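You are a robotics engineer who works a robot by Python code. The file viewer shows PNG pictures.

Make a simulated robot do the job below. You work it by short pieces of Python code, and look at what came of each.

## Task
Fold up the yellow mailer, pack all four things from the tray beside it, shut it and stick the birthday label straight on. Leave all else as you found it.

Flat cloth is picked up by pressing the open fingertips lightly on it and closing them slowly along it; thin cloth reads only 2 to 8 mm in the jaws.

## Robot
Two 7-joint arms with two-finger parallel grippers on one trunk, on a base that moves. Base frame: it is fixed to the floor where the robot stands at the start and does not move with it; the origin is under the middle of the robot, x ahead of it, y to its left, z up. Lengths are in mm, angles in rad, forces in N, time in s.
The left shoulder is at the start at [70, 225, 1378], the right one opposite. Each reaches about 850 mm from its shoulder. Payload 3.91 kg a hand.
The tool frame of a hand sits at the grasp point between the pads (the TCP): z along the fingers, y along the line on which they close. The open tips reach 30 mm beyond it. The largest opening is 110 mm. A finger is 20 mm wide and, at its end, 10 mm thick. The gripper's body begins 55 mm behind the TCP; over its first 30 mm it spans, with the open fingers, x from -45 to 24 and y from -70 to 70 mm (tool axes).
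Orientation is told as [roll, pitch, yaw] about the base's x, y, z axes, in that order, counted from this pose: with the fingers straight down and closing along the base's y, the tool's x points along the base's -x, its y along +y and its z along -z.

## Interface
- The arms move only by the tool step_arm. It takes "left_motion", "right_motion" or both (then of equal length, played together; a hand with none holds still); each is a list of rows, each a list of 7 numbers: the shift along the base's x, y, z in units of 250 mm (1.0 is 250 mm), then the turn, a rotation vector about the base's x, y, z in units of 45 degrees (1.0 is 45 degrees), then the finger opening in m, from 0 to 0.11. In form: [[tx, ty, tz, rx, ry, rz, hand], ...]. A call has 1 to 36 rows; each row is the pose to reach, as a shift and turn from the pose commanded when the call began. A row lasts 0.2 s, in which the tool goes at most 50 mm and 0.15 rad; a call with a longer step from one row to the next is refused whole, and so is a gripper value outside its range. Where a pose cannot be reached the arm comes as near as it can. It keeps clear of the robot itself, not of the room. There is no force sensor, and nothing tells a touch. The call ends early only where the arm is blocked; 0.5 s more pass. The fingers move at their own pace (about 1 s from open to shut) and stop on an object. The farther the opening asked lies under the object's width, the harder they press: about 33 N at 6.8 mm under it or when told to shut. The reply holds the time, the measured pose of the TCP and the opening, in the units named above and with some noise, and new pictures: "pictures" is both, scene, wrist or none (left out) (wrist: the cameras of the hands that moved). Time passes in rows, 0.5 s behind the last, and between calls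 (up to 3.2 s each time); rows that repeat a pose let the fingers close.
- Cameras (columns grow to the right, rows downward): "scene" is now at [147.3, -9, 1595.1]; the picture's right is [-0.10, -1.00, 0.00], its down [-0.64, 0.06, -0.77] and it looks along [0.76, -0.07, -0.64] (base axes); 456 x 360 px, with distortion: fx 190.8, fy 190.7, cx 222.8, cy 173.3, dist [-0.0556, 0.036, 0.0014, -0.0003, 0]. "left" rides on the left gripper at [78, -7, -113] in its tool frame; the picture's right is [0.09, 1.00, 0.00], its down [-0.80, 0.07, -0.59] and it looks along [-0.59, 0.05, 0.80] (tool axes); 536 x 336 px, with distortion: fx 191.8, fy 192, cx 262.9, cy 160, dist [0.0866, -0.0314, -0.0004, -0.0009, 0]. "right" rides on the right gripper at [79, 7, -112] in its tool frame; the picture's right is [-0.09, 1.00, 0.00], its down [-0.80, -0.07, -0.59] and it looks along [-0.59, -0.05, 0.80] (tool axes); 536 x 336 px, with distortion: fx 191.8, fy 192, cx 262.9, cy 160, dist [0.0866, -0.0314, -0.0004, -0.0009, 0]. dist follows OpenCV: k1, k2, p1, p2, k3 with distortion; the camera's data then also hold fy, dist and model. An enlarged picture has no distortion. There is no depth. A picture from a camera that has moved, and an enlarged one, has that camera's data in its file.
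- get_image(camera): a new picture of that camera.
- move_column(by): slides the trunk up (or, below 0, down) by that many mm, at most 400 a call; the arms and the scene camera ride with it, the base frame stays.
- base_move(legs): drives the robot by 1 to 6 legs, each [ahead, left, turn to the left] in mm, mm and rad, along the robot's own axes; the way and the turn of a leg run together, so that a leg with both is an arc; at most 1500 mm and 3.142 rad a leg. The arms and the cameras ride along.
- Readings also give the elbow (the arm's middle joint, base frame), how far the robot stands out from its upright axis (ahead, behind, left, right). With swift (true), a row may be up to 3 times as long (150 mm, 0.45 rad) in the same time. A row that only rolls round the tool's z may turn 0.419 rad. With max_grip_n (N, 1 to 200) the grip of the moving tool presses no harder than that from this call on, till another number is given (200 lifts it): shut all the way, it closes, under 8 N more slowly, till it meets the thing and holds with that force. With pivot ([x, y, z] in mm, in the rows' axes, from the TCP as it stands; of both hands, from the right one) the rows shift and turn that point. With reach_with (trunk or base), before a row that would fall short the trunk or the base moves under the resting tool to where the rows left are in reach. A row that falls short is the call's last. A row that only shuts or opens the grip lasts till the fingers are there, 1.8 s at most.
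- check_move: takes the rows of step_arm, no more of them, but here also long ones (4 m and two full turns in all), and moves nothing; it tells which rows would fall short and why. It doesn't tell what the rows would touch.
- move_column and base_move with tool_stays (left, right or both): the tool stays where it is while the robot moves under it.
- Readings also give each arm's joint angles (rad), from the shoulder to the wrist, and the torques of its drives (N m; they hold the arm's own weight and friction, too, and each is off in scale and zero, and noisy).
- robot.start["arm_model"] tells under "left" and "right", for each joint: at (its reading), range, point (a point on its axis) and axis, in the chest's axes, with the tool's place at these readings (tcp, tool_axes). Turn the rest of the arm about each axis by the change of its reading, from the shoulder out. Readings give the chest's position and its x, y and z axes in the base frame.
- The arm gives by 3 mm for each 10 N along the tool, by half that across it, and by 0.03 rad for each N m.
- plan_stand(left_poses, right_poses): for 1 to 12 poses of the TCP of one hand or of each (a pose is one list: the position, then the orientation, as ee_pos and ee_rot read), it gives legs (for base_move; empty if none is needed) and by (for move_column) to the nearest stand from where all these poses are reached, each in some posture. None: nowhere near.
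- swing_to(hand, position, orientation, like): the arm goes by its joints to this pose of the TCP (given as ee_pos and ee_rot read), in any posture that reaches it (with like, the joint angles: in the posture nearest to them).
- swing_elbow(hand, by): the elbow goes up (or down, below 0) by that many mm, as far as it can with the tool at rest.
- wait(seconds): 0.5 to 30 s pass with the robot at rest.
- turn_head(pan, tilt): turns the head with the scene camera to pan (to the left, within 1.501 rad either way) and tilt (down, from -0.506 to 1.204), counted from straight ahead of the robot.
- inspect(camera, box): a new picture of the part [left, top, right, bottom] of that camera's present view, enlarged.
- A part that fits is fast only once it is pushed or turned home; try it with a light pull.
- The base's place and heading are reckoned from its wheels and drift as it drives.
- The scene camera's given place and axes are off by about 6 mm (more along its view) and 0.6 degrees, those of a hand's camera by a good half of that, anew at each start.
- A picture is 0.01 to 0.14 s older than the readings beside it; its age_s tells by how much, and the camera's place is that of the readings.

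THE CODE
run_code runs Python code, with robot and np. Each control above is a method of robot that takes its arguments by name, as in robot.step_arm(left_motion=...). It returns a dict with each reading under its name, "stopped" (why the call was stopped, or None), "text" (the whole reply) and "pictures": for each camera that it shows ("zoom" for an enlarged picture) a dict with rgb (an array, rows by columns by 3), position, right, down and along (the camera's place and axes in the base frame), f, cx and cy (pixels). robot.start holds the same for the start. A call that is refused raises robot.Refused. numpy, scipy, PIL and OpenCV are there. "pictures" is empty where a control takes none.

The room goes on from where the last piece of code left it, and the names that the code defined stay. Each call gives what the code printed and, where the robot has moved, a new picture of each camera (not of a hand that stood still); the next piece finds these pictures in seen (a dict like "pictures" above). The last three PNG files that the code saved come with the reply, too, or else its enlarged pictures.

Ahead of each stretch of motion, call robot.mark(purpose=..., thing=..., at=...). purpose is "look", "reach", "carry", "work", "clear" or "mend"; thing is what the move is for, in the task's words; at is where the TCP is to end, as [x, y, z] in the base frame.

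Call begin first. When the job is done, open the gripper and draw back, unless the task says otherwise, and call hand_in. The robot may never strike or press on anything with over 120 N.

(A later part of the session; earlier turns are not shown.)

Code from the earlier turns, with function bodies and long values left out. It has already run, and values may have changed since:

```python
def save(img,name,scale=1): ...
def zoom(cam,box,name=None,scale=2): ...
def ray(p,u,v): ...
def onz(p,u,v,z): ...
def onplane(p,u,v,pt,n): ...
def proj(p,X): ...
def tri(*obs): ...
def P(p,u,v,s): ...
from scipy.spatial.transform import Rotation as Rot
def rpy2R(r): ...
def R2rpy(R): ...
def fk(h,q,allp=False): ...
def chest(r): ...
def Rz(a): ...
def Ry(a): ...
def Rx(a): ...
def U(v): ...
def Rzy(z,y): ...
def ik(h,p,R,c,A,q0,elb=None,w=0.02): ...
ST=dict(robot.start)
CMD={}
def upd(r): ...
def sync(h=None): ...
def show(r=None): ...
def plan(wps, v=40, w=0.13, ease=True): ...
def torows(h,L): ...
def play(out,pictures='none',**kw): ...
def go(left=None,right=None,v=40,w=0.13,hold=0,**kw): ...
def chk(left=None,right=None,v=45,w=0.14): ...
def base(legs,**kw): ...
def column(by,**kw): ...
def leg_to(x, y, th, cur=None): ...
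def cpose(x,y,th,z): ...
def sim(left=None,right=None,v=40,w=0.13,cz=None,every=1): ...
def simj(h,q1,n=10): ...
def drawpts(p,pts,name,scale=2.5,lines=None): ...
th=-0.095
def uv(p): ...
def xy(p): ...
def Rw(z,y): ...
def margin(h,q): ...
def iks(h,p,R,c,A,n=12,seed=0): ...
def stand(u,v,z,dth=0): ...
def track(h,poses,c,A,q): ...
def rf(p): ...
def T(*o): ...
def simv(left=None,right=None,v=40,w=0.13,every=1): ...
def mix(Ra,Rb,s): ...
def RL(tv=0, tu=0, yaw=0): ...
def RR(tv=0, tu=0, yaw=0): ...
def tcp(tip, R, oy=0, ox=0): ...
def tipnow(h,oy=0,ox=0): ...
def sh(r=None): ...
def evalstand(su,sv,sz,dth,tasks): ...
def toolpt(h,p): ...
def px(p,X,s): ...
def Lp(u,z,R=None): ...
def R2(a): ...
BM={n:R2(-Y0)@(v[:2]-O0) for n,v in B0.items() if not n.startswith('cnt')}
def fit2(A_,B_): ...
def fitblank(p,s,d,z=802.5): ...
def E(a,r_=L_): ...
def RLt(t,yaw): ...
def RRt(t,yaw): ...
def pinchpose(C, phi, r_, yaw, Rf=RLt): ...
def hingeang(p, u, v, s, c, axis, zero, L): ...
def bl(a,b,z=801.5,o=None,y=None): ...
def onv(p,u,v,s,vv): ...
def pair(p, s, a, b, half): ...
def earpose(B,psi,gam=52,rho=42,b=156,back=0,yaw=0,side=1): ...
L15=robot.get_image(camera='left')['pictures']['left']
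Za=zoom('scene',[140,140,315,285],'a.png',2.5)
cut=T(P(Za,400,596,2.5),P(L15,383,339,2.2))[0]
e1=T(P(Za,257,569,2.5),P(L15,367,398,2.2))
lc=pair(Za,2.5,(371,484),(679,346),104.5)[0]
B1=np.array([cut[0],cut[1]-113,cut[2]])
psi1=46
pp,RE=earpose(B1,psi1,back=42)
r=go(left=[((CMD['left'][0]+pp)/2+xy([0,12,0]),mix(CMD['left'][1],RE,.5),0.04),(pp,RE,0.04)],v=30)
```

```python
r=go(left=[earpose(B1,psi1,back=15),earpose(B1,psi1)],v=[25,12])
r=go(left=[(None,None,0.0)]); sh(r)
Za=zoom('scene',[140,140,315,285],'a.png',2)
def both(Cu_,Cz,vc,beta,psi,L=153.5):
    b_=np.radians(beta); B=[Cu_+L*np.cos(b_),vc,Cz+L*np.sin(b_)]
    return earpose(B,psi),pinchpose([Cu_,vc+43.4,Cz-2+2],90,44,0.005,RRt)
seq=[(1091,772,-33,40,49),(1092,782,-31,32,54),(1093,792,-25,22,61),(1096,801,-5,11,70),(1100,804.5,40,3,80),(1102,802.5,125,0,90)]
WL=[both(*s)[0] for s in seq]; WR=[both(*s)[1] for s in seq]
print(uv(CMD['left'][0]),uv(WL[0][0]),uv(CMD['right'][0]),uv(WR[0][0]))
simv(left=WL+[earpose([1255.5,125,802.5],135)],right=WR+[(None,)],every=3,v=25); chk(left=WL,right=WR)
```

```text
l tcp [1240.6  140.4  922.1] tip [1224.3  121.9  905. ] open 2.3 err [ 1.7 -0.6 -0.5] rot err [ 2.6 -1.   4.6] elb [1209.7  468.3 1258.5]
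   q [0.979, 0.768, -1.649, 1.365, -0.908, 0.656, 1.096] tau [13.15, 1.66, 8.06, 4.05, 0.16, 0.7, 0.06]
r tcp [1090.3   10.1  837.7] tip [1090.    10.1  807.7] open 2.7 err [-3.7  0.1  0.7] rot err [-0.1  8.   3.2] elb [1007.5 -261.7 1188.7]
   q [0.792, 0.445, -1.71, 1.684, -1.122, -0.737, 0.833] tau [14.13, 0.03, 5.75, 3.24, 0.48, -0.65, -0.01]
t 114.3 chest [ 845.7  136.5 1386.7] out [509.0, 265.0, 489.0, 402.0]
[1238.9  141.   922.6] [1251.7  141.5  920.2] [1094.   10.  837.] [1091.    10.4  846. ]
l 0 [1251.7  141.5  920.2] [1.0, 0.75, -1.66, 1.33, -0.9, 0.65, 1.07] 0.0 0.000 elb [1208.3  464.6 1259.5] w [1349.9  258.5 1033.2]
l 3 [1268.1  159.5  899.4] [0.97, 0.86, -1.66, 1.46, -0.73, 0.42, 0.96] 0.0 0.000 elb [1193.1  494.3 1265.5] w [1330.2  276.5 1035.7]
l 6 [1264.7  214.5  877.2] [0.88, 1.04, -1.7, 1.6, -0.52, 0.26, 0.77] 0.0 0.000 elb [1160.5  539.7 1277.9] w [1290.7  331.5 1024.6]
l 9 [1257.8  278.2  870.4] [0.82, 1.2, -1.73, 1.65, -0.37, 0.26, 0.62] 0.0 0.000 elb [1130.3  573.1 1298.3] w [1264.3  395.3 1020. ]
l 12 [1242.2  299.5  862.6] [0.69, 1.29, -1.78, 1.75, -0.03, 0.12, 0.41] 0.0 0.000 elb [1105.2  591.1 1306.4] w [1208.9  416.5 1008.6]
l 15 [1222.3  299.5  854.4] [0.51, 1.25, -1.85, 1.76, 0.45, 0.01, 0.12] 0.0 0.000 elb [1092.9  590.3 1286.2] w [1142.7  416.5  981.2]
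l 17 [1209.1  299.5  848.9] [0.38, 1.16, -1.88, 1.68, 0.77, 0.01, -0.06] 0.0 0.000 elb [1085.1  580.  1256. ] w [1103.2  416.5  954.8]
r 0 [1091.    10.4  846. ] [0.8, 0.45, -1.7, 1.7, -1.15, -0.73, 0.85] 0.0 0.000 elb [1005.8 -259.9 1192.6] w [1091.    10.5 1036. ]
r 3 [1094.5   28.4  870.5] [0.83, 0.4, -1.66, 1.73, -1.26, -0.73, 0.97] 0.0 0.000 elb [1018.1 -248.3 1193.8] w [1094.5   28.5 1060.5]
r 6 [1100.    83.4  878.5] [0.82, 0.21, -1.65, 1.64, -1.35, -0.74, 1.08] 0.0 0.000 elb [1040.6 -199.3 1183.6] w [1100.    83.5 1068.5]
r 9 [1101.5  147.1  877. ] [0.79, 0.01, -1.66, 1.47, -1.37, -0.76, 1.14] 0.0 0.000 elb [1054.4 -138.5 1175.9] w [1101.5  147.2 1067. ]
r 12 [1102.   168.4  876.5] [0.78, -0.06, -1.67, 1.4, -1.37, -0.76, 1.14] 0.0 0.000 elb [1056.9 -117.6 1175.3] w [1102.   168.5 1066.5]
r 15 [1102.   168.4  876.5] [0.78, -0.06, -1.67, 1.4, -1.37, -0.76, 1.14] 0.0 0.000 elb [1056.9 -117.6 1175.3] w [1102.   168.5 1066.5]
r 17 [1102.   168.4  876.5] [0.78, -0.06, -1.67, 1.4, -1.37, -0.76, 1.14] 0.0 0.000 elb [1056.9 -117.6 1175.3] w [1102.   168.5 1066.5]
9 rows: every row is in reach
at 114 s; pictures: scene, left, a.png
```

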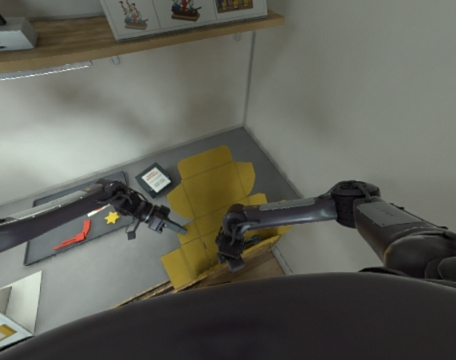

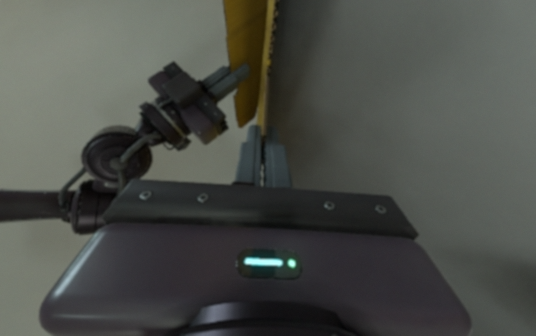

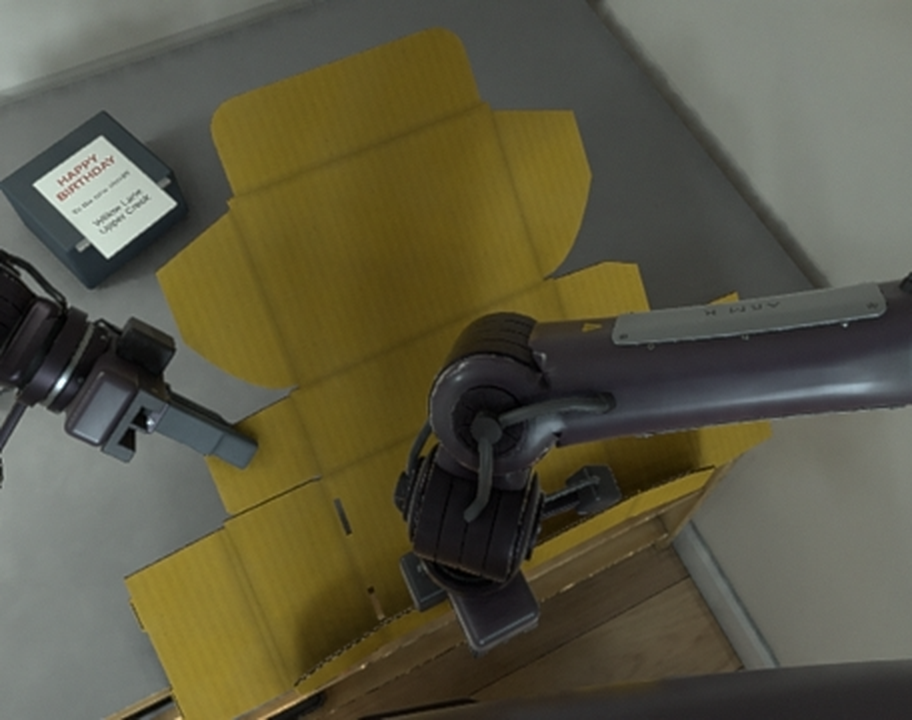

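```python
robot.mark(purpose='work',thing='fold up the back wall',at=list(WL[-1][0]))
r=go(left=WL,right=WR,v=[14,14,16,22,25,25],w=0.1); sh(r)
Za=zoom('scene',[110,140,290,300],'a.png',2.5)
```

```text
l tcp [1255.1  298.9  868.1] tip [1254.9  280.5  844.4] open 2.3 err [-0.4 -0.6 -0. ] rot err [1.2 8.7 0. ] elb [1118.3  580.5 1305.5]
   q [0.773, 1.262, -1.717, 1.681, -0.323, 0.262, 0.56] tau [7.78, 8.64, 7.85, 3.01, 1.07, -0.29, 0.03]
r tcp [1101.2  167.7  874.9] tip [1101.2  167.7  844.9] open 2.4 err [-0.8 -0.7 -1.6] rot err [ 0.  -3.   2.2] elb [1084.1 -116.8 1203.1]
   q [0.92, -0.094, -1.836, 1.454, -1.29, -0.628, 1.26] tau [10.77, -3.95, 5.01, 4.24, -0.31, 0.5, 0.07]
t 117.4 chest [ 847.4  139.  1386.6] out [403.0, 265.0, 572.0, 282.0]
at 117 s; pictures: scene, right, left, a.png
```

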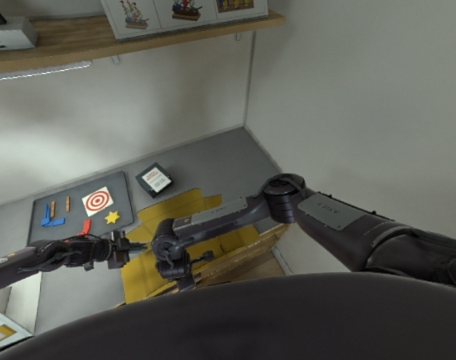

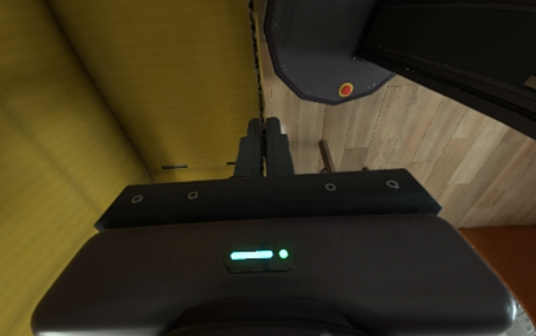

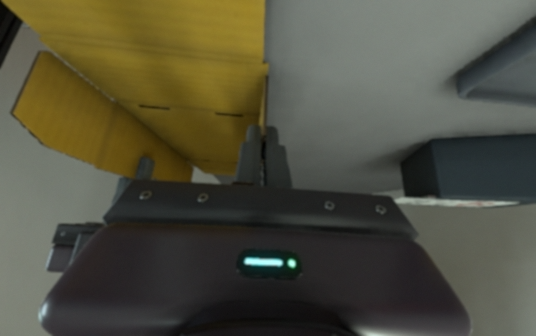

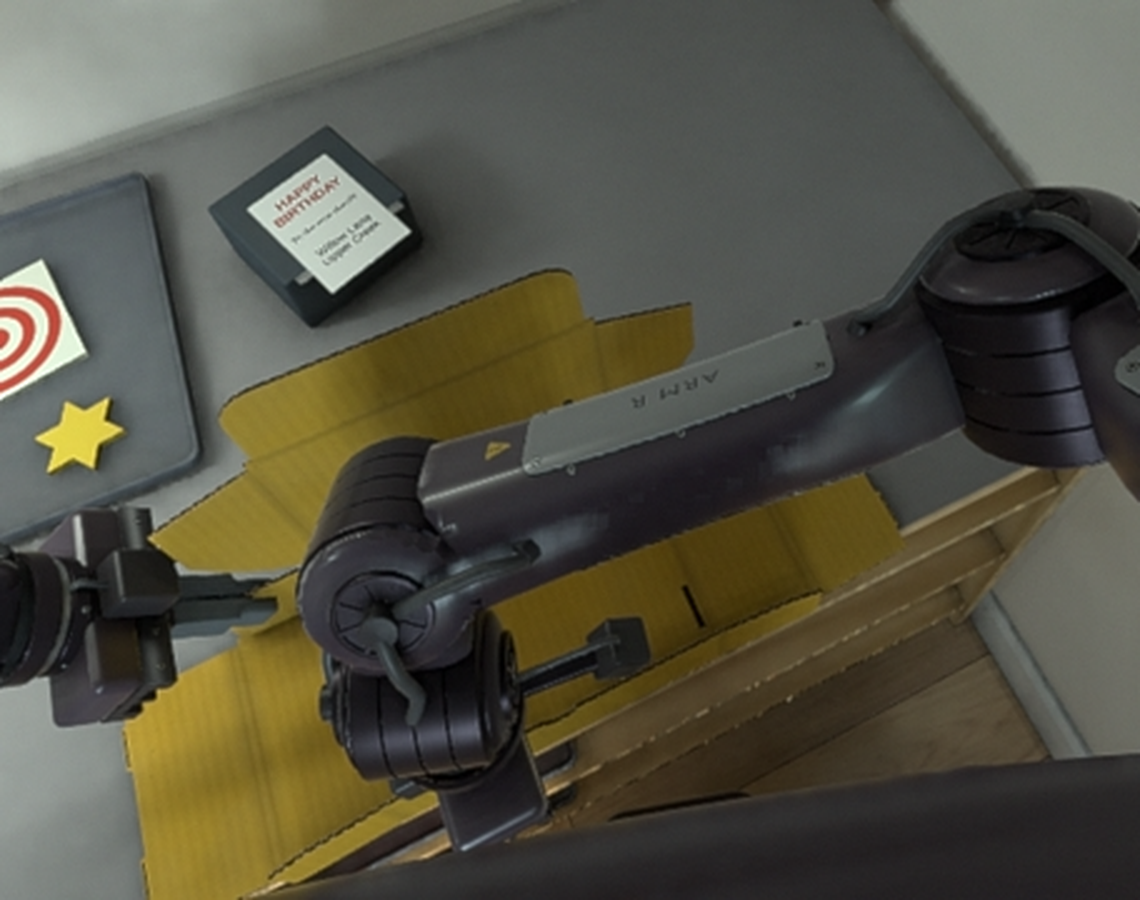

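```python
robot.mark(purpose='clear',thing='front wall',at=list(tcp([1110,-120,905],RRt(0,0))))
r=go(right=[(None,None,0.07)],pictures='wrist'); R16=r['pictures']['right']
r=go(right=[(tcp([1100,160,895],RRt(0,0)),),(tcp([1125,-110,910],RRt(0,0)),None,0.04)],v=[25,42]); sh(r)
L16=robot.get_image(camera='left')['pictures']['left']; save(L16['rgb'],'b.png',2.2)
Za=zoom('scene',[110,140,290,300],'a.png',2.5)
```

```text
l tcp [1256.   301.3  867.7] tip [1255.9  282.8  844.1] open 2.3 err [ 0.5  1.8 -0.4] rot err [-1.8  6.3  1.9] elb [1117.7  585.7 1305.5]
   q [0.773, 1.265, -1.717, 1.681, -0.323, 0.265, 0.562] tau [7.28, 6.65, 7.14, 3.6, 0.95, 0.17, -0.04]
r tcp [1121.4 -110.7  939. ] tip [1121.4 -110.7  909. ] open 40.0 err [-3.6 -0.7 -1. ] rot err [ 2.  -3.  -3.8] elb [1010.9 -344.6 1337. ]
   q [1.393, 0.757, -2.051, 2.018, -1.059, -0.37, 0.915] tau [13.61, 1.0, 4.96, 2.24, -0.01, 0.09, -0.06]
t 120.9 chest [ 846.3  138.3 1385.4] out [421.0, 265.0, 572.0, 492.0]
at 121 s; pictures: scene, right, b.png, a.png
```

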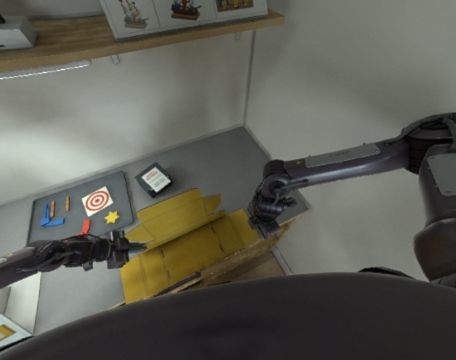

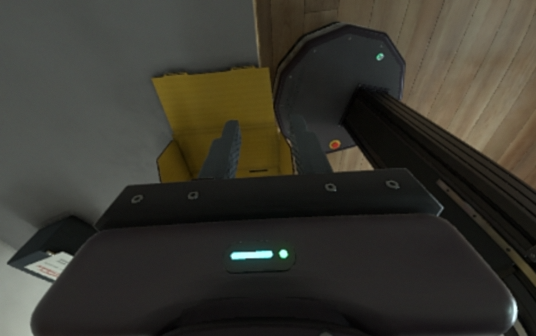

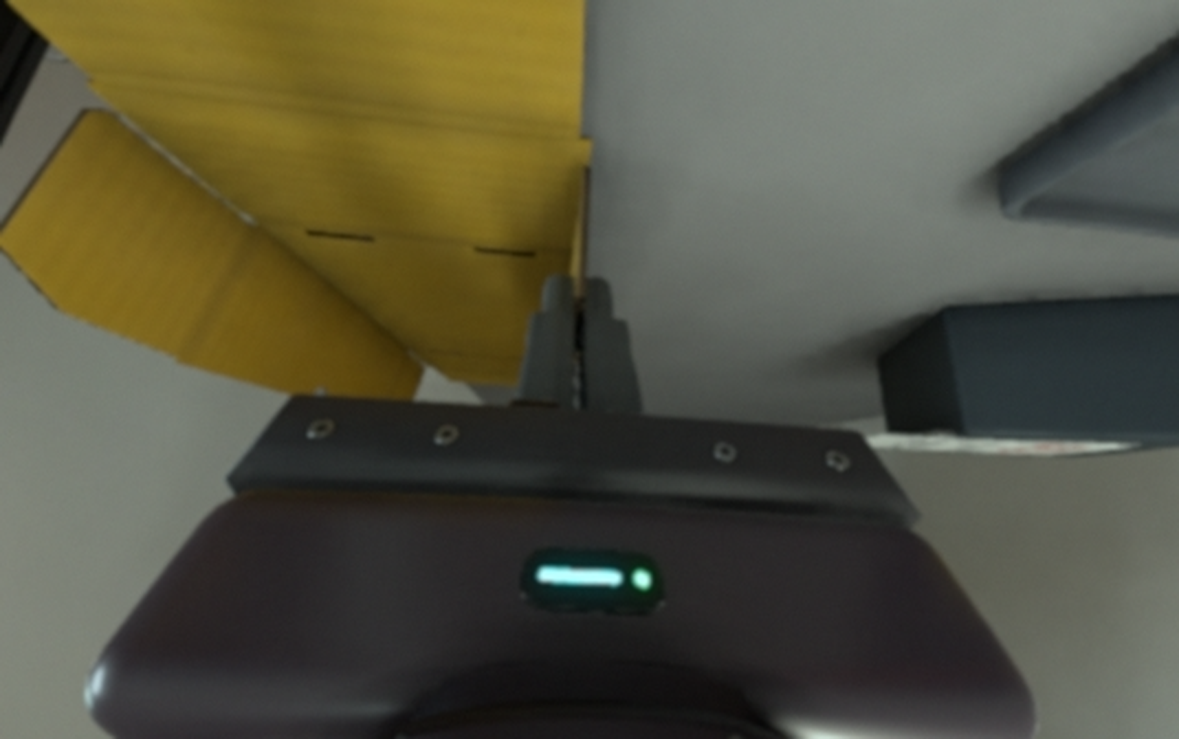

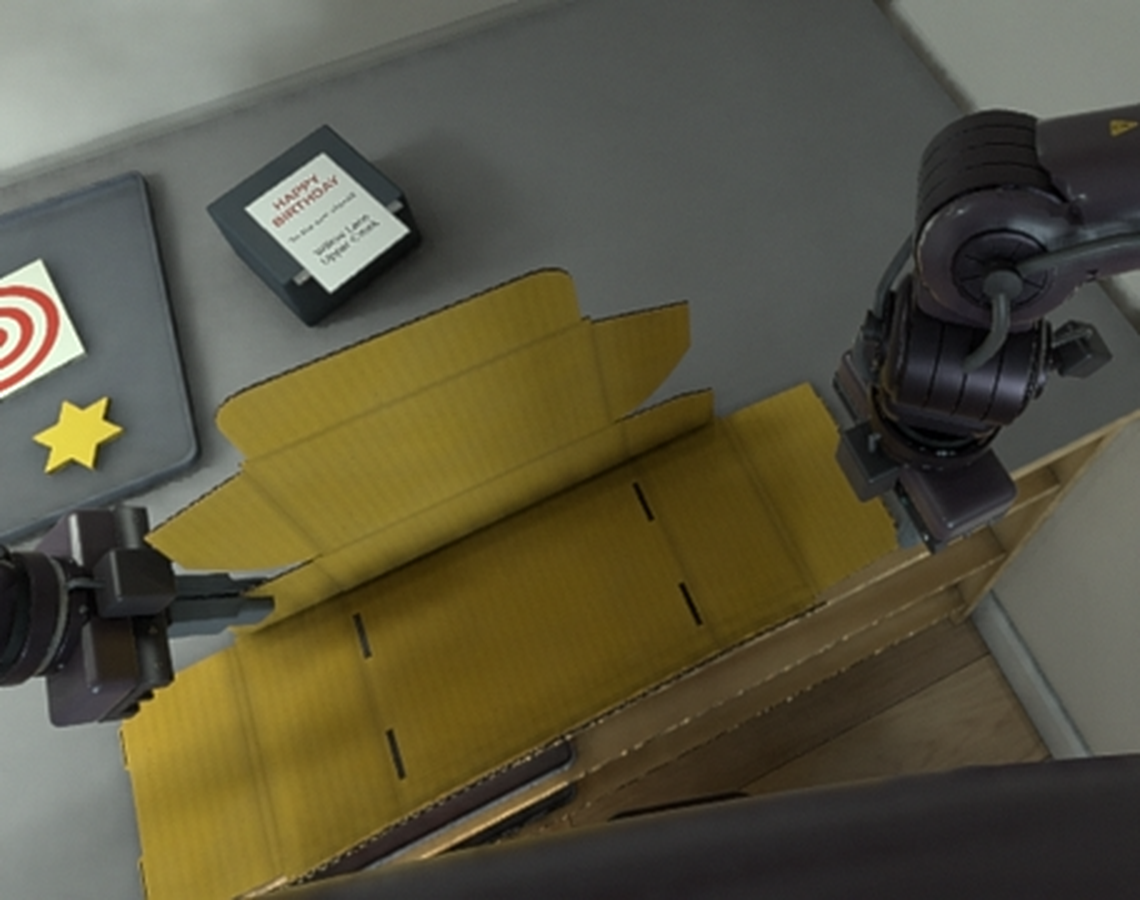

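```python
c1=uv(onz(*P(L16,251,222,2.2),802.5)); print(c1,hingeang(L16,178,358,2.2,c1,[0,1,0],[-1,0,0],70.5))
o,y=fitblank(Za,2.5,dict(slotBLf=(357,615),slotBLn=(368,656),slotFLf=(391,730),slotFLn=(402,778),slotFRn=(698,624)))
print(uv(onz(*P(L16,590,141,2.2),802.5)),uv(onz(*P(L16,307,232,2.2),802.5)),uv(onz(*P(L16,535,253,2.2),802.5)),uv(Za['position']))
B2=np.array([1255.5,125,802.5])
def earfold(B,eta,gam=52,rho=42,b=156,back=0,yaw=0,side=1,root=112,psi=90):
    p,R=earpose(B,psi,gam,rho,b,back,yaw,side)
    c=xy(np.array(B)+Rz(yaw)@np.array([0,side*root,0.])); Q=Rz(side*np.radians(eta))
    return (c+Q@(p-c),Q@R)
W=[earpose(B2,p) for p in (105,120,134,120,105,90)]+[earfold(B2,e) for e in (20,45,70,90,110,132)]
simv(left=W,every=3); chk(left=W)
```

```text
[1099.5  233.8  802.5] [(64.9, array([1069.6,  212.3,  866.4])), (88.3, array([1097.4,  246.1,  873. ]))]
origin [1099.8  123.3] yaw 0.024 res [1.  0.2 1.8 0.7 2. ]
[1254.5  311.3  802.5] [1122.2  229.8  802.5] [1233.7  232.3  802.5] [ 964.5   92.1 1581.5]
l 0 [1249.8  299.5  867.4] [0.74, 1.28, -1.73, 1.72, -0.22, 0.2, 0.51] 0.0 0.000 elb [1112.3  589.5 1305.5] w [1236.8  416.5 1016.5]
l 3 [1233.2  299.5  863.7] [0.61, 1.31, -1.78, 1.8, 0.13, 0.06, 0.3] 0.0 0.000 elb [1097.1  597.1 1304. ] w [1182.   416.5 1004.4]
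l 6 [1216.3  299.5  854.5] [0.44, 1.23, -1.84, 1.76, 0.57, -0.0, 0.04] 0.0 0.000 elb [1088.9  590.9 1276.6] w [1126.2  416.5  974.1]
l 9 [1222.7  299.5  859.3] [0.51, 1.28, -1.81, 1.8, 0.38, 0.01, 0.14] 0.0 0.000 elb [1091.2  595.7 1291.6] w [1147.8  416.5  989. ]
l 12 [1238.5  299.5  865.9] [0.65, 1.31, -1.75, 1.79, 0.0, 0.09, 0.37] 0.0 0.000 elb [1100.2  596.4 1306.7] w [1199.8  416.5 1010.5]
l 15 [1255.5  299.5  868.1] [0.77, 1.25, -1.71, 1.67, -0.33, 0.26, 0.56] 0.0 0.000 elb [1119.4  584.3 1302.4] w [1255.5  416.5 1017.9]
l 18 [1234.1  295.7  868.1] [0.63, 1.32, -1.71, 1.83, -0.03, 0.01, 0.8] 0.0 0.000 elb [1098.1  597.6 1307.5] w [1194.1  405.6 1017.9]
l 21 [1217.   284.8  868.1] [0.51, 1.3, -1.73, 1.94, 0.22, -0.27, 0.97] 0.0 0.000 elb [1091.2  597.2 1295.8] w [1143.8  376.  1017.9]
l 24 [1204.1  269.8  868.1] [0.4, 1.19, -1.74, 1.99, 0.47, -0.57, 1.06] 0.0 0.000 elb [1089.6  585.3 1265.2] w [1105.4  332.6 1017.9]
l 27 [1195.5  251.2  868.1] [0.32, 1.01, -1.72, 1.98, 0.77, -0.88, 1.07] 0.0 0.000 elb [1087.   557.4 1217.7] w [1081.7  278.2 1017.9]
l 30 [1194.3  229.9  868.1] [0.32, 0.75, -1.74, 1.87, 1.2, -1.17, 0.95] 0.0 0.000 elb [1089.4  501.5 1164.1] w [1078.1  216.3 1017.9]
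l 33 [1200.9  208.8  868.1] [0.67, 0.49, -2.09, 1.7, 1.44, -1.67, 1.23] 0.0 0.000 elb [1158.8  414.7 1165.4] w [1097.   155.1 1017.9]
l 35 [1209.1  195.2  868.1] [0.69, 0.39, -2.03, 1.57, 1.42, -1.88, 1.37] 0.0 0.000 elb [1162.8  384.7 1160.6] w [1122.2  116.9 1017.9]
32 rows: every row is in reach
at 121 s; pictures: scene
```

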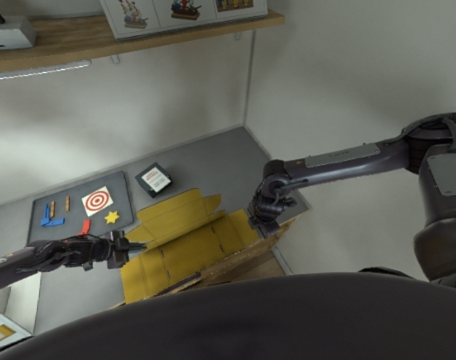

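```python
B2=np.array([1255.,126,802.])
robot.mark(purpose='work',thing='overbend the back wall',at=list(earpose(B2,137)[0]))
r=go(left=[earpose(B2,p,yaw=0.005) for p in (100,110,120,129,137)],w=0.1,hold=2); sh(r)
Za=zoom('scene',[110,140,290,300],'a.png',2)
```

```text
l tcp [1207.5  299.1  847.5] tip [1224.8  280.7  831.3] open 2.3 err [ 1.4 -1.1  0.7] rot err [0.3 4.  1.2] elb [1086.2  576.6 1250.4]
   q [0.346, 1.138, -1.887, 1.665, 0.84, 0.01, -0.091] tau [1.46, 7.56, 2.0, 4.77, 0.3, 0.02, 0.01]
r tcp [1121.3 -110.9  938.8] tip [1121.4 -110.9  908.8] open 40.0 err [-3.7 -0.9 -1.2] rot err [ 2.  -3.  -3.8] elb [1009.7 -344.9 1335.5]
   q [1.389, 0.754, -2.053, 2.011, -1.056, -0.372, 0.911] tau [14.14, 1.05, 5.14, 2.54, 0.08, 0.1, -0.05]
t 123.4 chest [ 846.6  136.4 1386.8] out [421.0, 265.0, 561.0, 492.0]
at 123 s; pictures: scene, left, a.png
```

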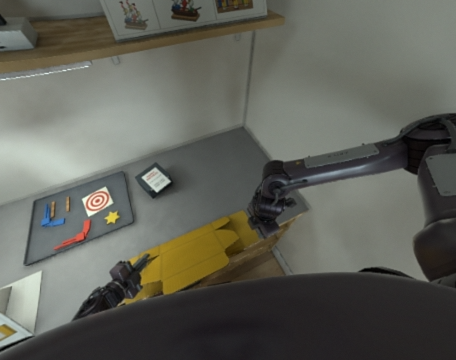

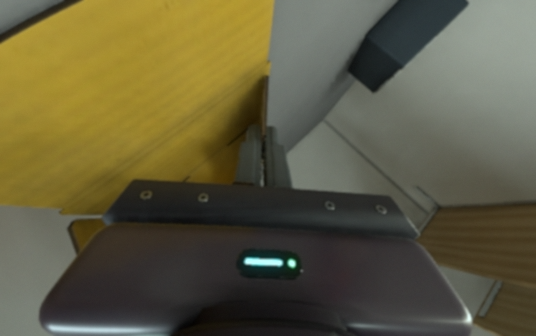

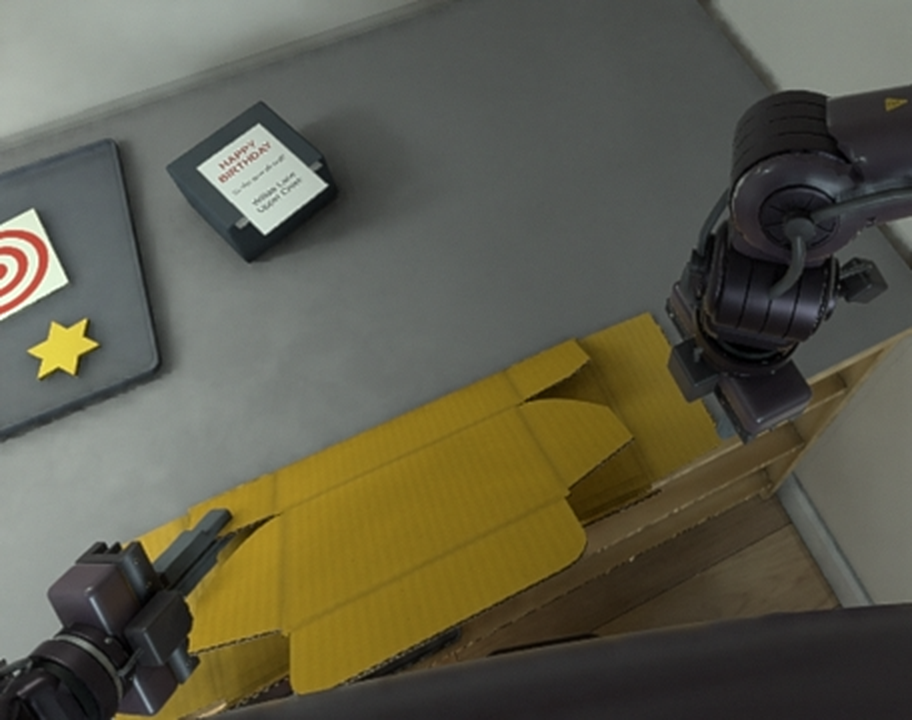

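```python
def earfold(B,eta,gam=52,rho=42,b=156,back=0,yaw=0,side=1,root=112,psi=87):
    p,R=earpose(B,psi,gam,rho,b,back,yaw,side)
    ax=xy(Rz(yaw)@np.array([np.cos(np.radians(psi)),0,np.sin(np.radians(psi))]))
    c=xy(np.array(B)+Rz(yaw)@np.array([0,side*root,0.])); Q=Rot.from_rotvec(ax*side*np.radians(eta)).as_matrix()
    return (c+Q@(p-c),Q@R)
r=go(left=[earpose(B2,142,yaw=0.005)],w=0.05,hold=2); sh(r)
W=[earpose(B2,p,yaw=0.005) for p in (128,114,100,87)]+[earfold(B2+[0,0,.7],e,yaw=0.005) for e in (15,30,45,60,75,90)]
robot.mark(purpose='work',thing='fold in the left back ear',at=list(W[-1][0]))
r=go(left=W,w=0.135); sh(r)
Za=zoom('scene',[110,140,290,300],'a.png',2)
W2=[earfold(B2+[0,0,.7],e,yaw=0.005) for e in (105,120,135)]
simv(left=W2); chk(left=W2)
```

```text
l tcp [1206.1  300.5  845.1] tip [1224.8  282.2  830.3] open 2.9 err [3.7 0.3 2.7] rot err [2.8 9.  2.9] elb [1081.2  571.7 1238.1]
   q [0.3, 1.093, -1.883, 1.609, 0.937, 0.026, -0.14] tau [-1.09, 5.44, 0.12, 3.95, -0.73, -0.03, -0.24]
r tcp [1121.1 -110.9  938.7] tip [1121.2 -110.8  908.7] open 40.0 err [-3.9 -0.9 -1.3] rot err [ 2.  -3.  -3.8] elb [1009.7 -344.9 1335.5]
   q [1.389, 0.754, -2.053, 2.011, -1.056, -0.372, 0.911] tau [14.07, 1.34, 5.1, 2.56, 0.06, 0.15, -0.14]
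t 124.3 chest [ 846.4  136.6 1386.8] out [421.0, 265.0, 554.0, 492.0]
l tcp [1196.8  237.6  871.2] tip [1214.   237.5  846.6] open 2.2 err [ 1.3 -0.1 -0.3] rot err [-4.9 -1.2 -2.4] elb [1099.6  529.3 1197.6]
   q [0.379, 0.901, -1.763, 1.967, 0.878, -1.121, 1.168] tau [4.51, 3.17, 4.14, 7.51, 0.59, -0.05, -0.05]
r tcp [1120.7 -113.2  938.4] tip [1120.8 -113.1  908.4] open 40.0 err [-4.3 -3.2 -1.6] rot err [ 2.  -3.  -3.8] elb [1010.8 -347.3 1335.7]
   q [1.391, 0.756, -2.051, 2.014, -1.059, -0.372, 0.915] tau [14.11, 1.17, 5.23, 2.43, 0.12, 0.18, -0.06]
t 128.7 chest [ 845.9  135.7 1386.1] out [421.0, 265.0, 518.0, 493.0]
l 0 [1196.2  232.3  871.5] [0.39, 0.85, -1.75, 1.94, 0.92, -1.21, 1.18] 0.0 0.000 elb [1101.2  517.  1187.3] w [1087.8  221.5 1027.1]
l 1 [1197.   226.9  871.4] [0.42, 0.78, -1.79, 1.9, 1.01, -1.29, 1.18] 0.0 0.000 elb [1108.7  500.5 1178.2] w [1089.9  206.  1027. ]
l 2 [1197.7  221.5  871.4] [0.47, 0.72, -1.83, 1.87, 1.09, -1.39, 1.21] 0.0 0.000 elb [1119.   482.8 1172.2] w [1092.9  190.7 1026.8]
l 3 [1199.8  216.5  871.3] [0.51, 0.67, -1.86, 1.83, 1.13, -1.48, 1.25] 0.0 0.000 elb [1127.6  466.9 1168.1] w [1098.1  176.  1026.5]
l 4 [1201.9  211.5  871.2] [0.54, 0.62, -1.87, 1.79, 1.15, -1.56, 1.3] 0.0 0.000 elb [1134.1  452.5 1164.7] w [1104.1  161.6 1026.2]
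l 5 [1204.   206.5  871.1] [0.56, 0.57, -1.87, 1.75, 1.16, -1.64, 1.35] 0.0 0.000 elb [1138.1  439.5 1161.2] w [1111.   147.5 1025.9]
l 6 [1207.3  202.2  870.9] [0.56, 0.54, -1.84, 1.71, 1.17, -1.71, 1.39] 0.0 0.000 elb [1139.6  428.2 1157.4] w [1119.9  134.6 1025.4]
l 7 [1210.7  197.9  870.7] [0.56, 0.5, -1.82, 1.66, 1.17, -1.77, 1.42] 0.0 0.000 elb [1140.1  417.4 1153.8] w [1129.4  122.3 1024.9]
l 8 [1214.   193.6  870.6] [0.56, 0.46, -1.78, 1.61, 1.18, -1.83, 1.45] 0.0 0.000 elb [1140.1  406.8 1150.2] w [1139.7  110.5 1024.4]
6 rows: every row is in reach
at 129 s; pictures: scene, left, a.png
```

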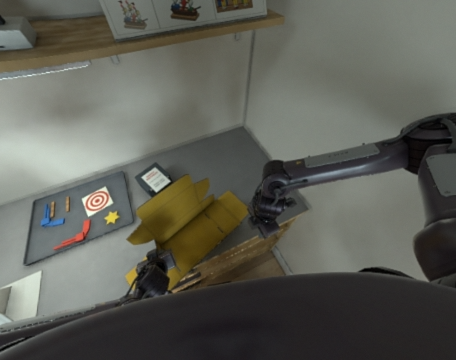

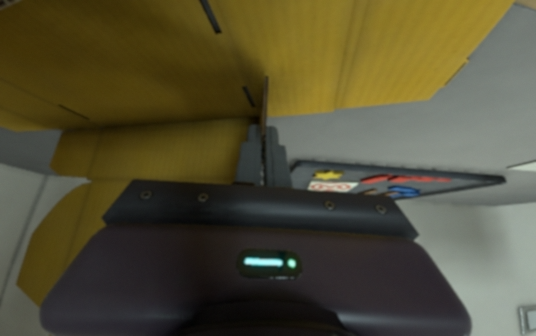

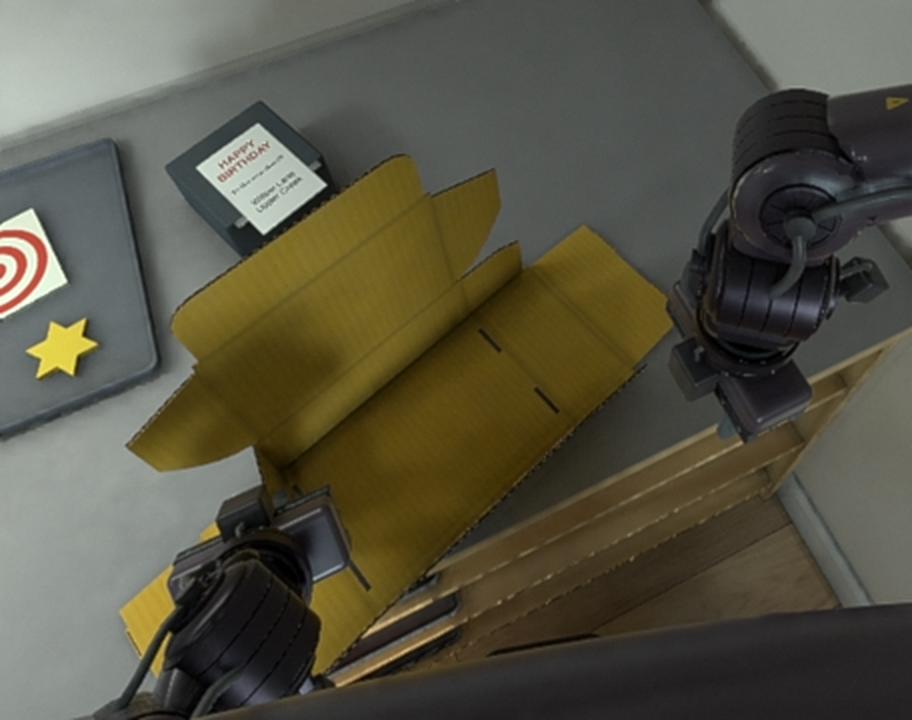

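```python
BM['slotBRf']=np.array([135.,-108]);BM['slotBRn']=np.array([104.,-108]);BM['slotFRf']=np.array([54.,-108]);BM['inBR']=np.array([149.,-265.5]);BM['inBL']=np.array([149.,265.5])
o,y=fitblank(Za,2,dict(slotBRf=(481,329),slotBRn=(500,351),slotFRf=(536,388),slotFRn=(558,412),inBR=(583,225),slotFLn=(369,589),inBL=(120,612)))
Bn=np.array([*(o+R2(y)@[155,0]),802.]); print(Bn, Bn[:2]+R2(y)@[0,112])
def trackw(h,W,c,A,q0,n=4):
    q=np.array(q0); pp,RR_=W[0]
    for i,(p,R) in enumerate(W):
        for s in np.linspace(0,1,n+1)[1:] if i else [1]:
            q,e,er,pts=ik(h,pp+(p-pp)*s,mix(RR_,R,s),c,A,q)
        pp,RR_=p,R
        print('  ',h[0],i,np.round(q,2).tolist(),'%.1f %.3f'%(e,er),'elb',uv(pts[3]))
    return q
WRb=[(CMD['right'][0],CMD['right'][1]),earpose(Bn,87,back=45,yaw=y,side=-1),earpose(Bn,87,yaw=y,side=-1),earpose(B2,87,side=-1)]+[earfold(B2,e,side=-1) for e in (45,90,115,135)]
for s in [(841,138,1386,-0.3+0.019),(841,165,1386,0.01)]:
    print(s); c,A=stand(*s); trackw('right',WRb,c,A,ST['right_joint angles']); trackw('left',[(CMD['left'][0],CMD['left'][1])]+W2,c,A,ST['left_joint angles'])
```

```text
origin [1140.2   79.4] yaw 0.329 res [1.2 0.6 0.7 1.2 1.2 0.4 0.3]
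[1286.9  129.5  802. ] [1250.7  235.5]
(841, 138, 1386, -0.28099999999999997)
   r 0 [1.39, 0.73, -2.04, 1.98, -1.07, -0.35, 0.91] 0.0 0.000 elb [1015.5 -340.6 1336.5]
   r 1 [1.19, -0.07, -2.52, 0.32, -0.39, 1.27, 0.59] 0.0 0.000 elb [1116.3 -142.1 1262.7]
   r 2 [1.08, -0.13, -2.54, 0.21, -0.34, 1.25, 0.62] 2.8 0.007 elb [1104.2 -119.2 1233.9]
   r 3 [1.28, 0.42, -2.24, 1.21, -0.37, 0.56, 0.73] 0.0 0.000 elb [1071.4 -274.1 1295.1]
   r 4 [1.1, 0.72, -2.08, 1.7, -0.15, -0.23, 1.2] 0.0 0.000 elb [ 994.8 -331.4 1270.3]
   r 5 [0.81, 0.56, -1.91, 1.79, 0.02, -1.04, 1.61] 0.0 0.000 elb [ 986.7 -286.  1199.4]
   r 6 [0.63, 0.35, -1.73, 1.64, 0.09, -1.39, 1.76] 0.0 0.000 elb [ 983.8 -225.4 1152. ]
   r 7 [0.54, 0.16, -1.62, 1.44, 0.17, -1.59, 1.85] 0.0 0.000 elb [ 987.5 -167.  1130.6]
   l 0 [0.37, 0.9, -1.75, 1.97, 0.85, -1.13, 1.18] 0.0 0.000 elb [1100.8  530.3 1198.4]
   l 1 [0.47, 0.72, -1.85, 1.87, 1.11, -1.39, 1.2] 0.0 0.000 elb [1122.7  480.9 1171.9]
   l 2 [0.57, 0.57, -1.89, 1.75, 1.19, -1.65, 1.34] 0.0 0.000 elb [1142.5  436.9 1161.7]
   l 3 [0.57, 0.46, -1.81, 1.61, 1.2, -1.84, 1.45] 0.0 0.000 elb [1144.5  404.6 1151.1]
(841, 165, 1386, 0.01)
   r 0 [1.39, 1.24, -2.14, 2.17, -0.95, -0.44, 0.81] 0.0 0.000 elb [1025.8 -336.2 1355.7]
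   r 1 [1.29, 0.54, -2.17, 0.86, -0.72, 0.92, 0.26] 0.0 0.000 elb [1167.9 -196.3 1304.4]
   r 2 [1.2, 0.48, -2.15, 0.8, -0.67, 0.88, 0.28] 0.0 0.000 elb [1167.2 -179.6 1279.6]
   r 3 [1.09, 0.94, -1.95, 1.42, -0.5, 0.44, 0.53] 0.0 0.000 elb [1082.9 -288.9 1292.6]
   r 4 [0.81, 1.15, -1.86, 1.85, -0.03, -0.23, 1.07] 0.0 0.000 elb [1013.4 -324.5 1286.9]
   r 5 [0.59, 0.9, -1.81, 1.94, 0.4, -1.03, 1.39] 0.0 0.000 elb [1025.2 -280.3 1216.5]
   r 6 [0.54, 0.65, -1.74, 1.81, 0.55, -1.42, 1.54] 0.0 0.000 elb [1041.2 -224.3 1170.4]
   r 7 [0.49, 0.46, -1.62, 1.64, 0.62, -1.65, 1.65] 0.0 0.000 elb [1046.4 -173.9 1142.7]
   l 0 [0.42, 0.64, -1.65, 1.83, 0.59, -1.14, 1.08] 0.0 0.000 elb [1010.   554.1 1155.1]
   l 1 [0.5, 0.46, -1.77, 1.71, 0.82, -1.37, 1.17] 0.0 0.000 elb [1038.9  507.5 1141.7]
   l 2 [0.54, 0.3, -1.79, 1.57, 0.91, -1.58, 1.3] 0.0 0.000 elb [1057.2  461.7 1134.7]
   l 3 [0.55, 0.15, -1.73, 1.39, 0.94, -1.73, 1.41] 0.0 0.000 elb [1062.4  419.1 1129.5]
at 129 s; pictures: none, as the robot has not moved
```

```python
pe,Re=earpose(Bn,87,back=42,yaw=y,side=-1)
robot.mark(purpose='reach',thing='right back ear',at=list(earpose(Bn,87,yaw=y,side=-1)[0]))
r=go(right=[(tcp([1230,-90,915],mix(CMD['right'][1],Re,.5)),mix(CMD['right'][1],Re,.5),0.04)])
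t=xy([838,165,0])
r=base([leg_to(t[0],t[1],th+0.01)],tool_stays='both'); sh(r); print(ST['robot x, y, heading'])
Za=zoom('scene',[150,140,330,300],'a.png',2)
```

```text
l tcp [1195.4  237.2  869.9] tip [1212.6  237.   845.3] open 2.2 err [0. 0. 0.] rot err [0. 0. 0.] elb [1010.4  556.1 1153.3]
   q [0.431, 0.639, -1.663, 1.836, 0.592, -1.138, 1.096] tau [6.79, 0.88, 5.5, 7.86, 0.78, -0.13, 0.01]
r tcp [1231.8 -100.   943.2] tip [1228.7  -90.6  914.9] open 40.0 err [0. 0. 0.] rot err [0. 0. 0.] elb [1054.4 -319.8 1346. ]
   q [1.361, 1.122, -1.96, 1.756, -0.918, 0.131, 0.447] tau [12.92, 2.71, 5.95, 1.28, 0.36, 0.44, -0.09]
t 132.9 chest [ 843.9  165.2 1387.1] out [464.0, 265.0, 453.0, 561.0]
[854.4, 89.2, -0.089]
at 133 s; pictures: scene, right, a.png
```

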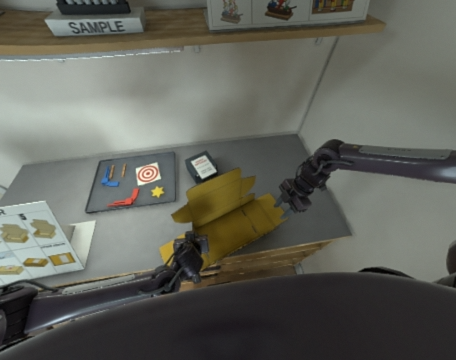

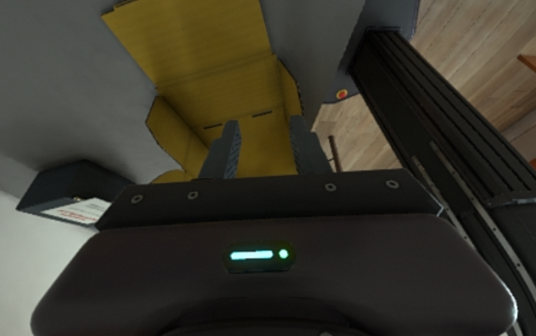

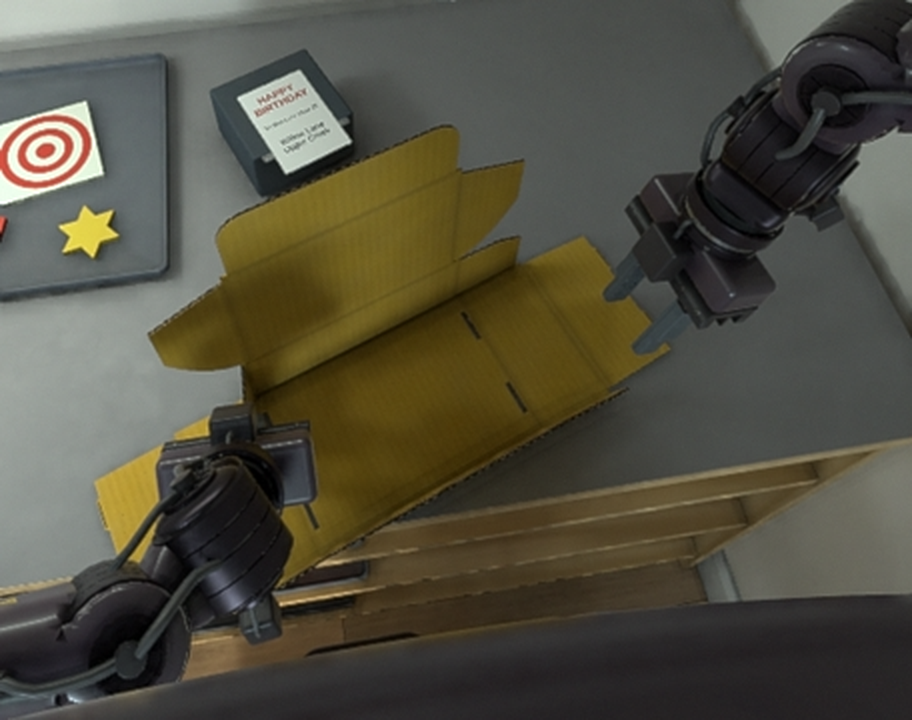

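```python
o,y=fitblank(Za,2,dict(slotBRf=(464,314),slotBRn=(479,337),slotFRf=(508,383),slotFRn=(525,411),inBR=(582,236),slotFLn=(318,528),inBL=(95,481),inFR=(669,349)))
Bn=np.array([*(o+R2(y)@[155,0]),802.]); print(Bn, Bn[:2]+R2(y)@[0,112])
print('ear corner',T(P(Za,520,236,2),(seen['right'],146,122)), Bn+Rz(y)@np.array([54*.05,-184,54]))
pe,Re=earpose(Bn,87,back=42,yaw=y,side=-1)
r=go(right=[(pe,Re,0.04)],v=35); sh(r)
Zb=zoom('right',[130,0,400,190],'b.png',2)
```

```text
origin [1145.4   76.9] yaw 0.345 res [1.8 1.5 1.  0.9 1.9 1.  1.1 0.5]
[1291.3  129.4  802. ] [1253.4  234.8]
ear corner (array([1356.2,  -42.5,  851.3]), [3.6, 3.6]) [1356.   -42.9  856. ]
l tcp [1195.   237.5  870. ] tip [1212.1  237.4  845.4] open 2.2 err [-0.4  0.4  0.1] rot err [-0.8 -0.   1.4] elb [1012.1  559.  1159.9]
   q [0.431, 0.642, -1.665, 1.84, 0.593, -1.136, 1.098] tau [6.03, 0.15, 5.9, 7.73, 0.63, 0.04, 0.09]
r tcp [1364.6  -54.7  899.4] tip [1357.2  -37.9  875.7] open 40.0 err [ 0.8  2.7 -1.2] rot err [-6.7  0.9  1.3] elb [1170.2 -179.3 1291.6]
   q [1.241, 0.475, -2.061, 0.717, -0.909, 0.904, 0.086] tau [19.93, 2.57, 3.48, -1.88, 0.02, 0.75, -0.06]
t 135.0 chest [ 845.7  165.4 1386.5] out [624.0, 265.0, 454.0, 420.0]
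at 135 s; pictures: scene, right, b.png
```

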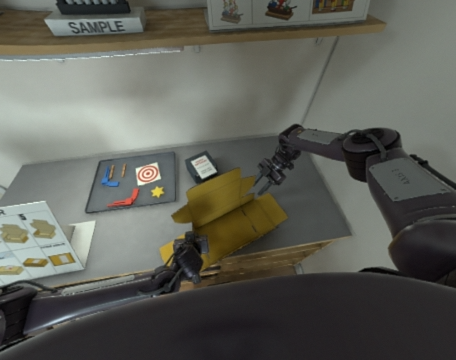

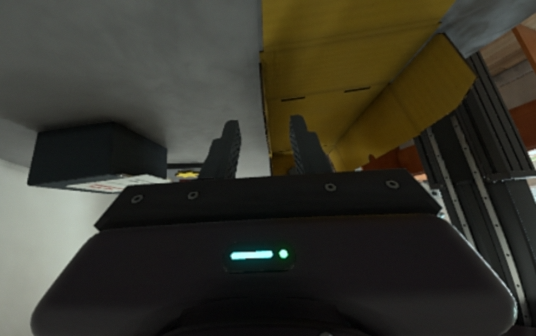

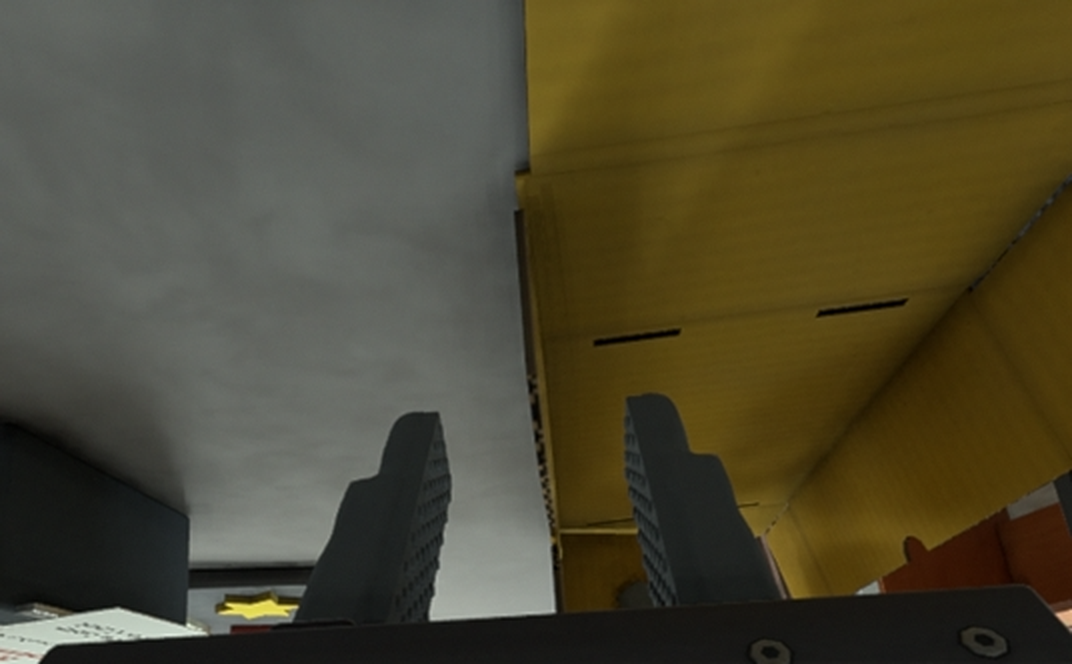

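```python
r=go(right=[earpose(Bn,87,back=15,yaw=y,side=-1),earpose(Bn,87,yaw=y,side=-1)],v=[25,12])
r=go(right=[(None,None,0.0)]); sh(r)
def rotabout(pose,c,ang,ax=(0,0,1)):
    Q=Rot.from_rotvec(xy(U(ax))*ang).as_matrix(); c=xy(c); return (c+Q@(pose[0]-c),Q@pose[1])
cL=[1254.5,237,802]; pr0=(CMD['right'][0].copy(),CMD['right'][1].copy())
WR=[rotabout(pr0,cL,-(y-0.005)*s) for s in (.25,.5,.75,1,1)]
WL=[earfold(B2+[0,0,.7],e,yaw=0.005) for e in (98,107,116,125,136)]
robot.mark(purpose='work',thing='fold in the left back ear',at=list(WL[-1][0]))
c_=chk(left=WL,right=WR)
if 'every row' in c_['text']:
    r=go(left=WL,right=WR,v=18,w=0.1,hold=1); sh(r)
    Za=zoom('scene',[150,140,330,300],'a.png',2)
```

```text
l tcp [1195.6  237.1  872.1] tip [1212.6  236.9  847.4] open 2.2 err [ 0.2 -0.1  2.2] rot err [-1.7  5.   0.9] elb [1006.   558.4 1158.3]
   q [0.426, 0.644, -1.655, 1.841, 0.581, -1.138, 1.101] tau [5.99, 0.56, 5.1, 7.77, 0.78, 0.06, 0.01]
r tcp [1352.3  -32.1  866.8] tip [1345.1  -15.1  843.1] open 1.9 err [-1.2  1.6 -0.8] rot err [-1.5 -5.8 -0.9] elb [1165.2 -166.6 1268. ]
   q [1.164, 0.433, -2.025, 0.689, -0.853, 0.857, 0.106] tau [19.05, 3.53, 3.47, -1.51, 0.12, 0.54, -0.04]
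t 137.8 chest [ 845.6  165.5 1386.6] out [612.0, 265.0, 454.0, 407.0]
10 rows: every row is in reach
l tcp [1214.   192.5  871.5] tip [1225.4  205.7  847.1] open 2.2 err [-0.8 -0.3  1. ] rot err [-6.8  6.3  0.8] elb [1059.5  419.8 1130.9]
   q [0.555, 0.15, -1.74, 1.388, 0.99, -1.749, 1.386] tau [8.65, -3.88, 5.26, 6.53, 0.51, -0.34, 0.12]
r tcp [1256.6  -49.5  868. ] tip [1255.3  -31.2  844.3] open 1.8 err [-1.   1.6  0.4] rot err [-4.2 -1.  -2.8] elb [1061.7 -293.9 1272.9]
   q [0.927, 0.969, -1.674, 1.415, -0.668, 0.375, 0.41] tau [14.29, 6.4, 6.54, 2.18, 0.44, 1.07, 0.01]
t 141.2 chest [ 844.2  163.5 1385.7] out [476.0, 265.0, 316.0, 529.0]
at 141 s; pictures: scene, right, left, a.png
```

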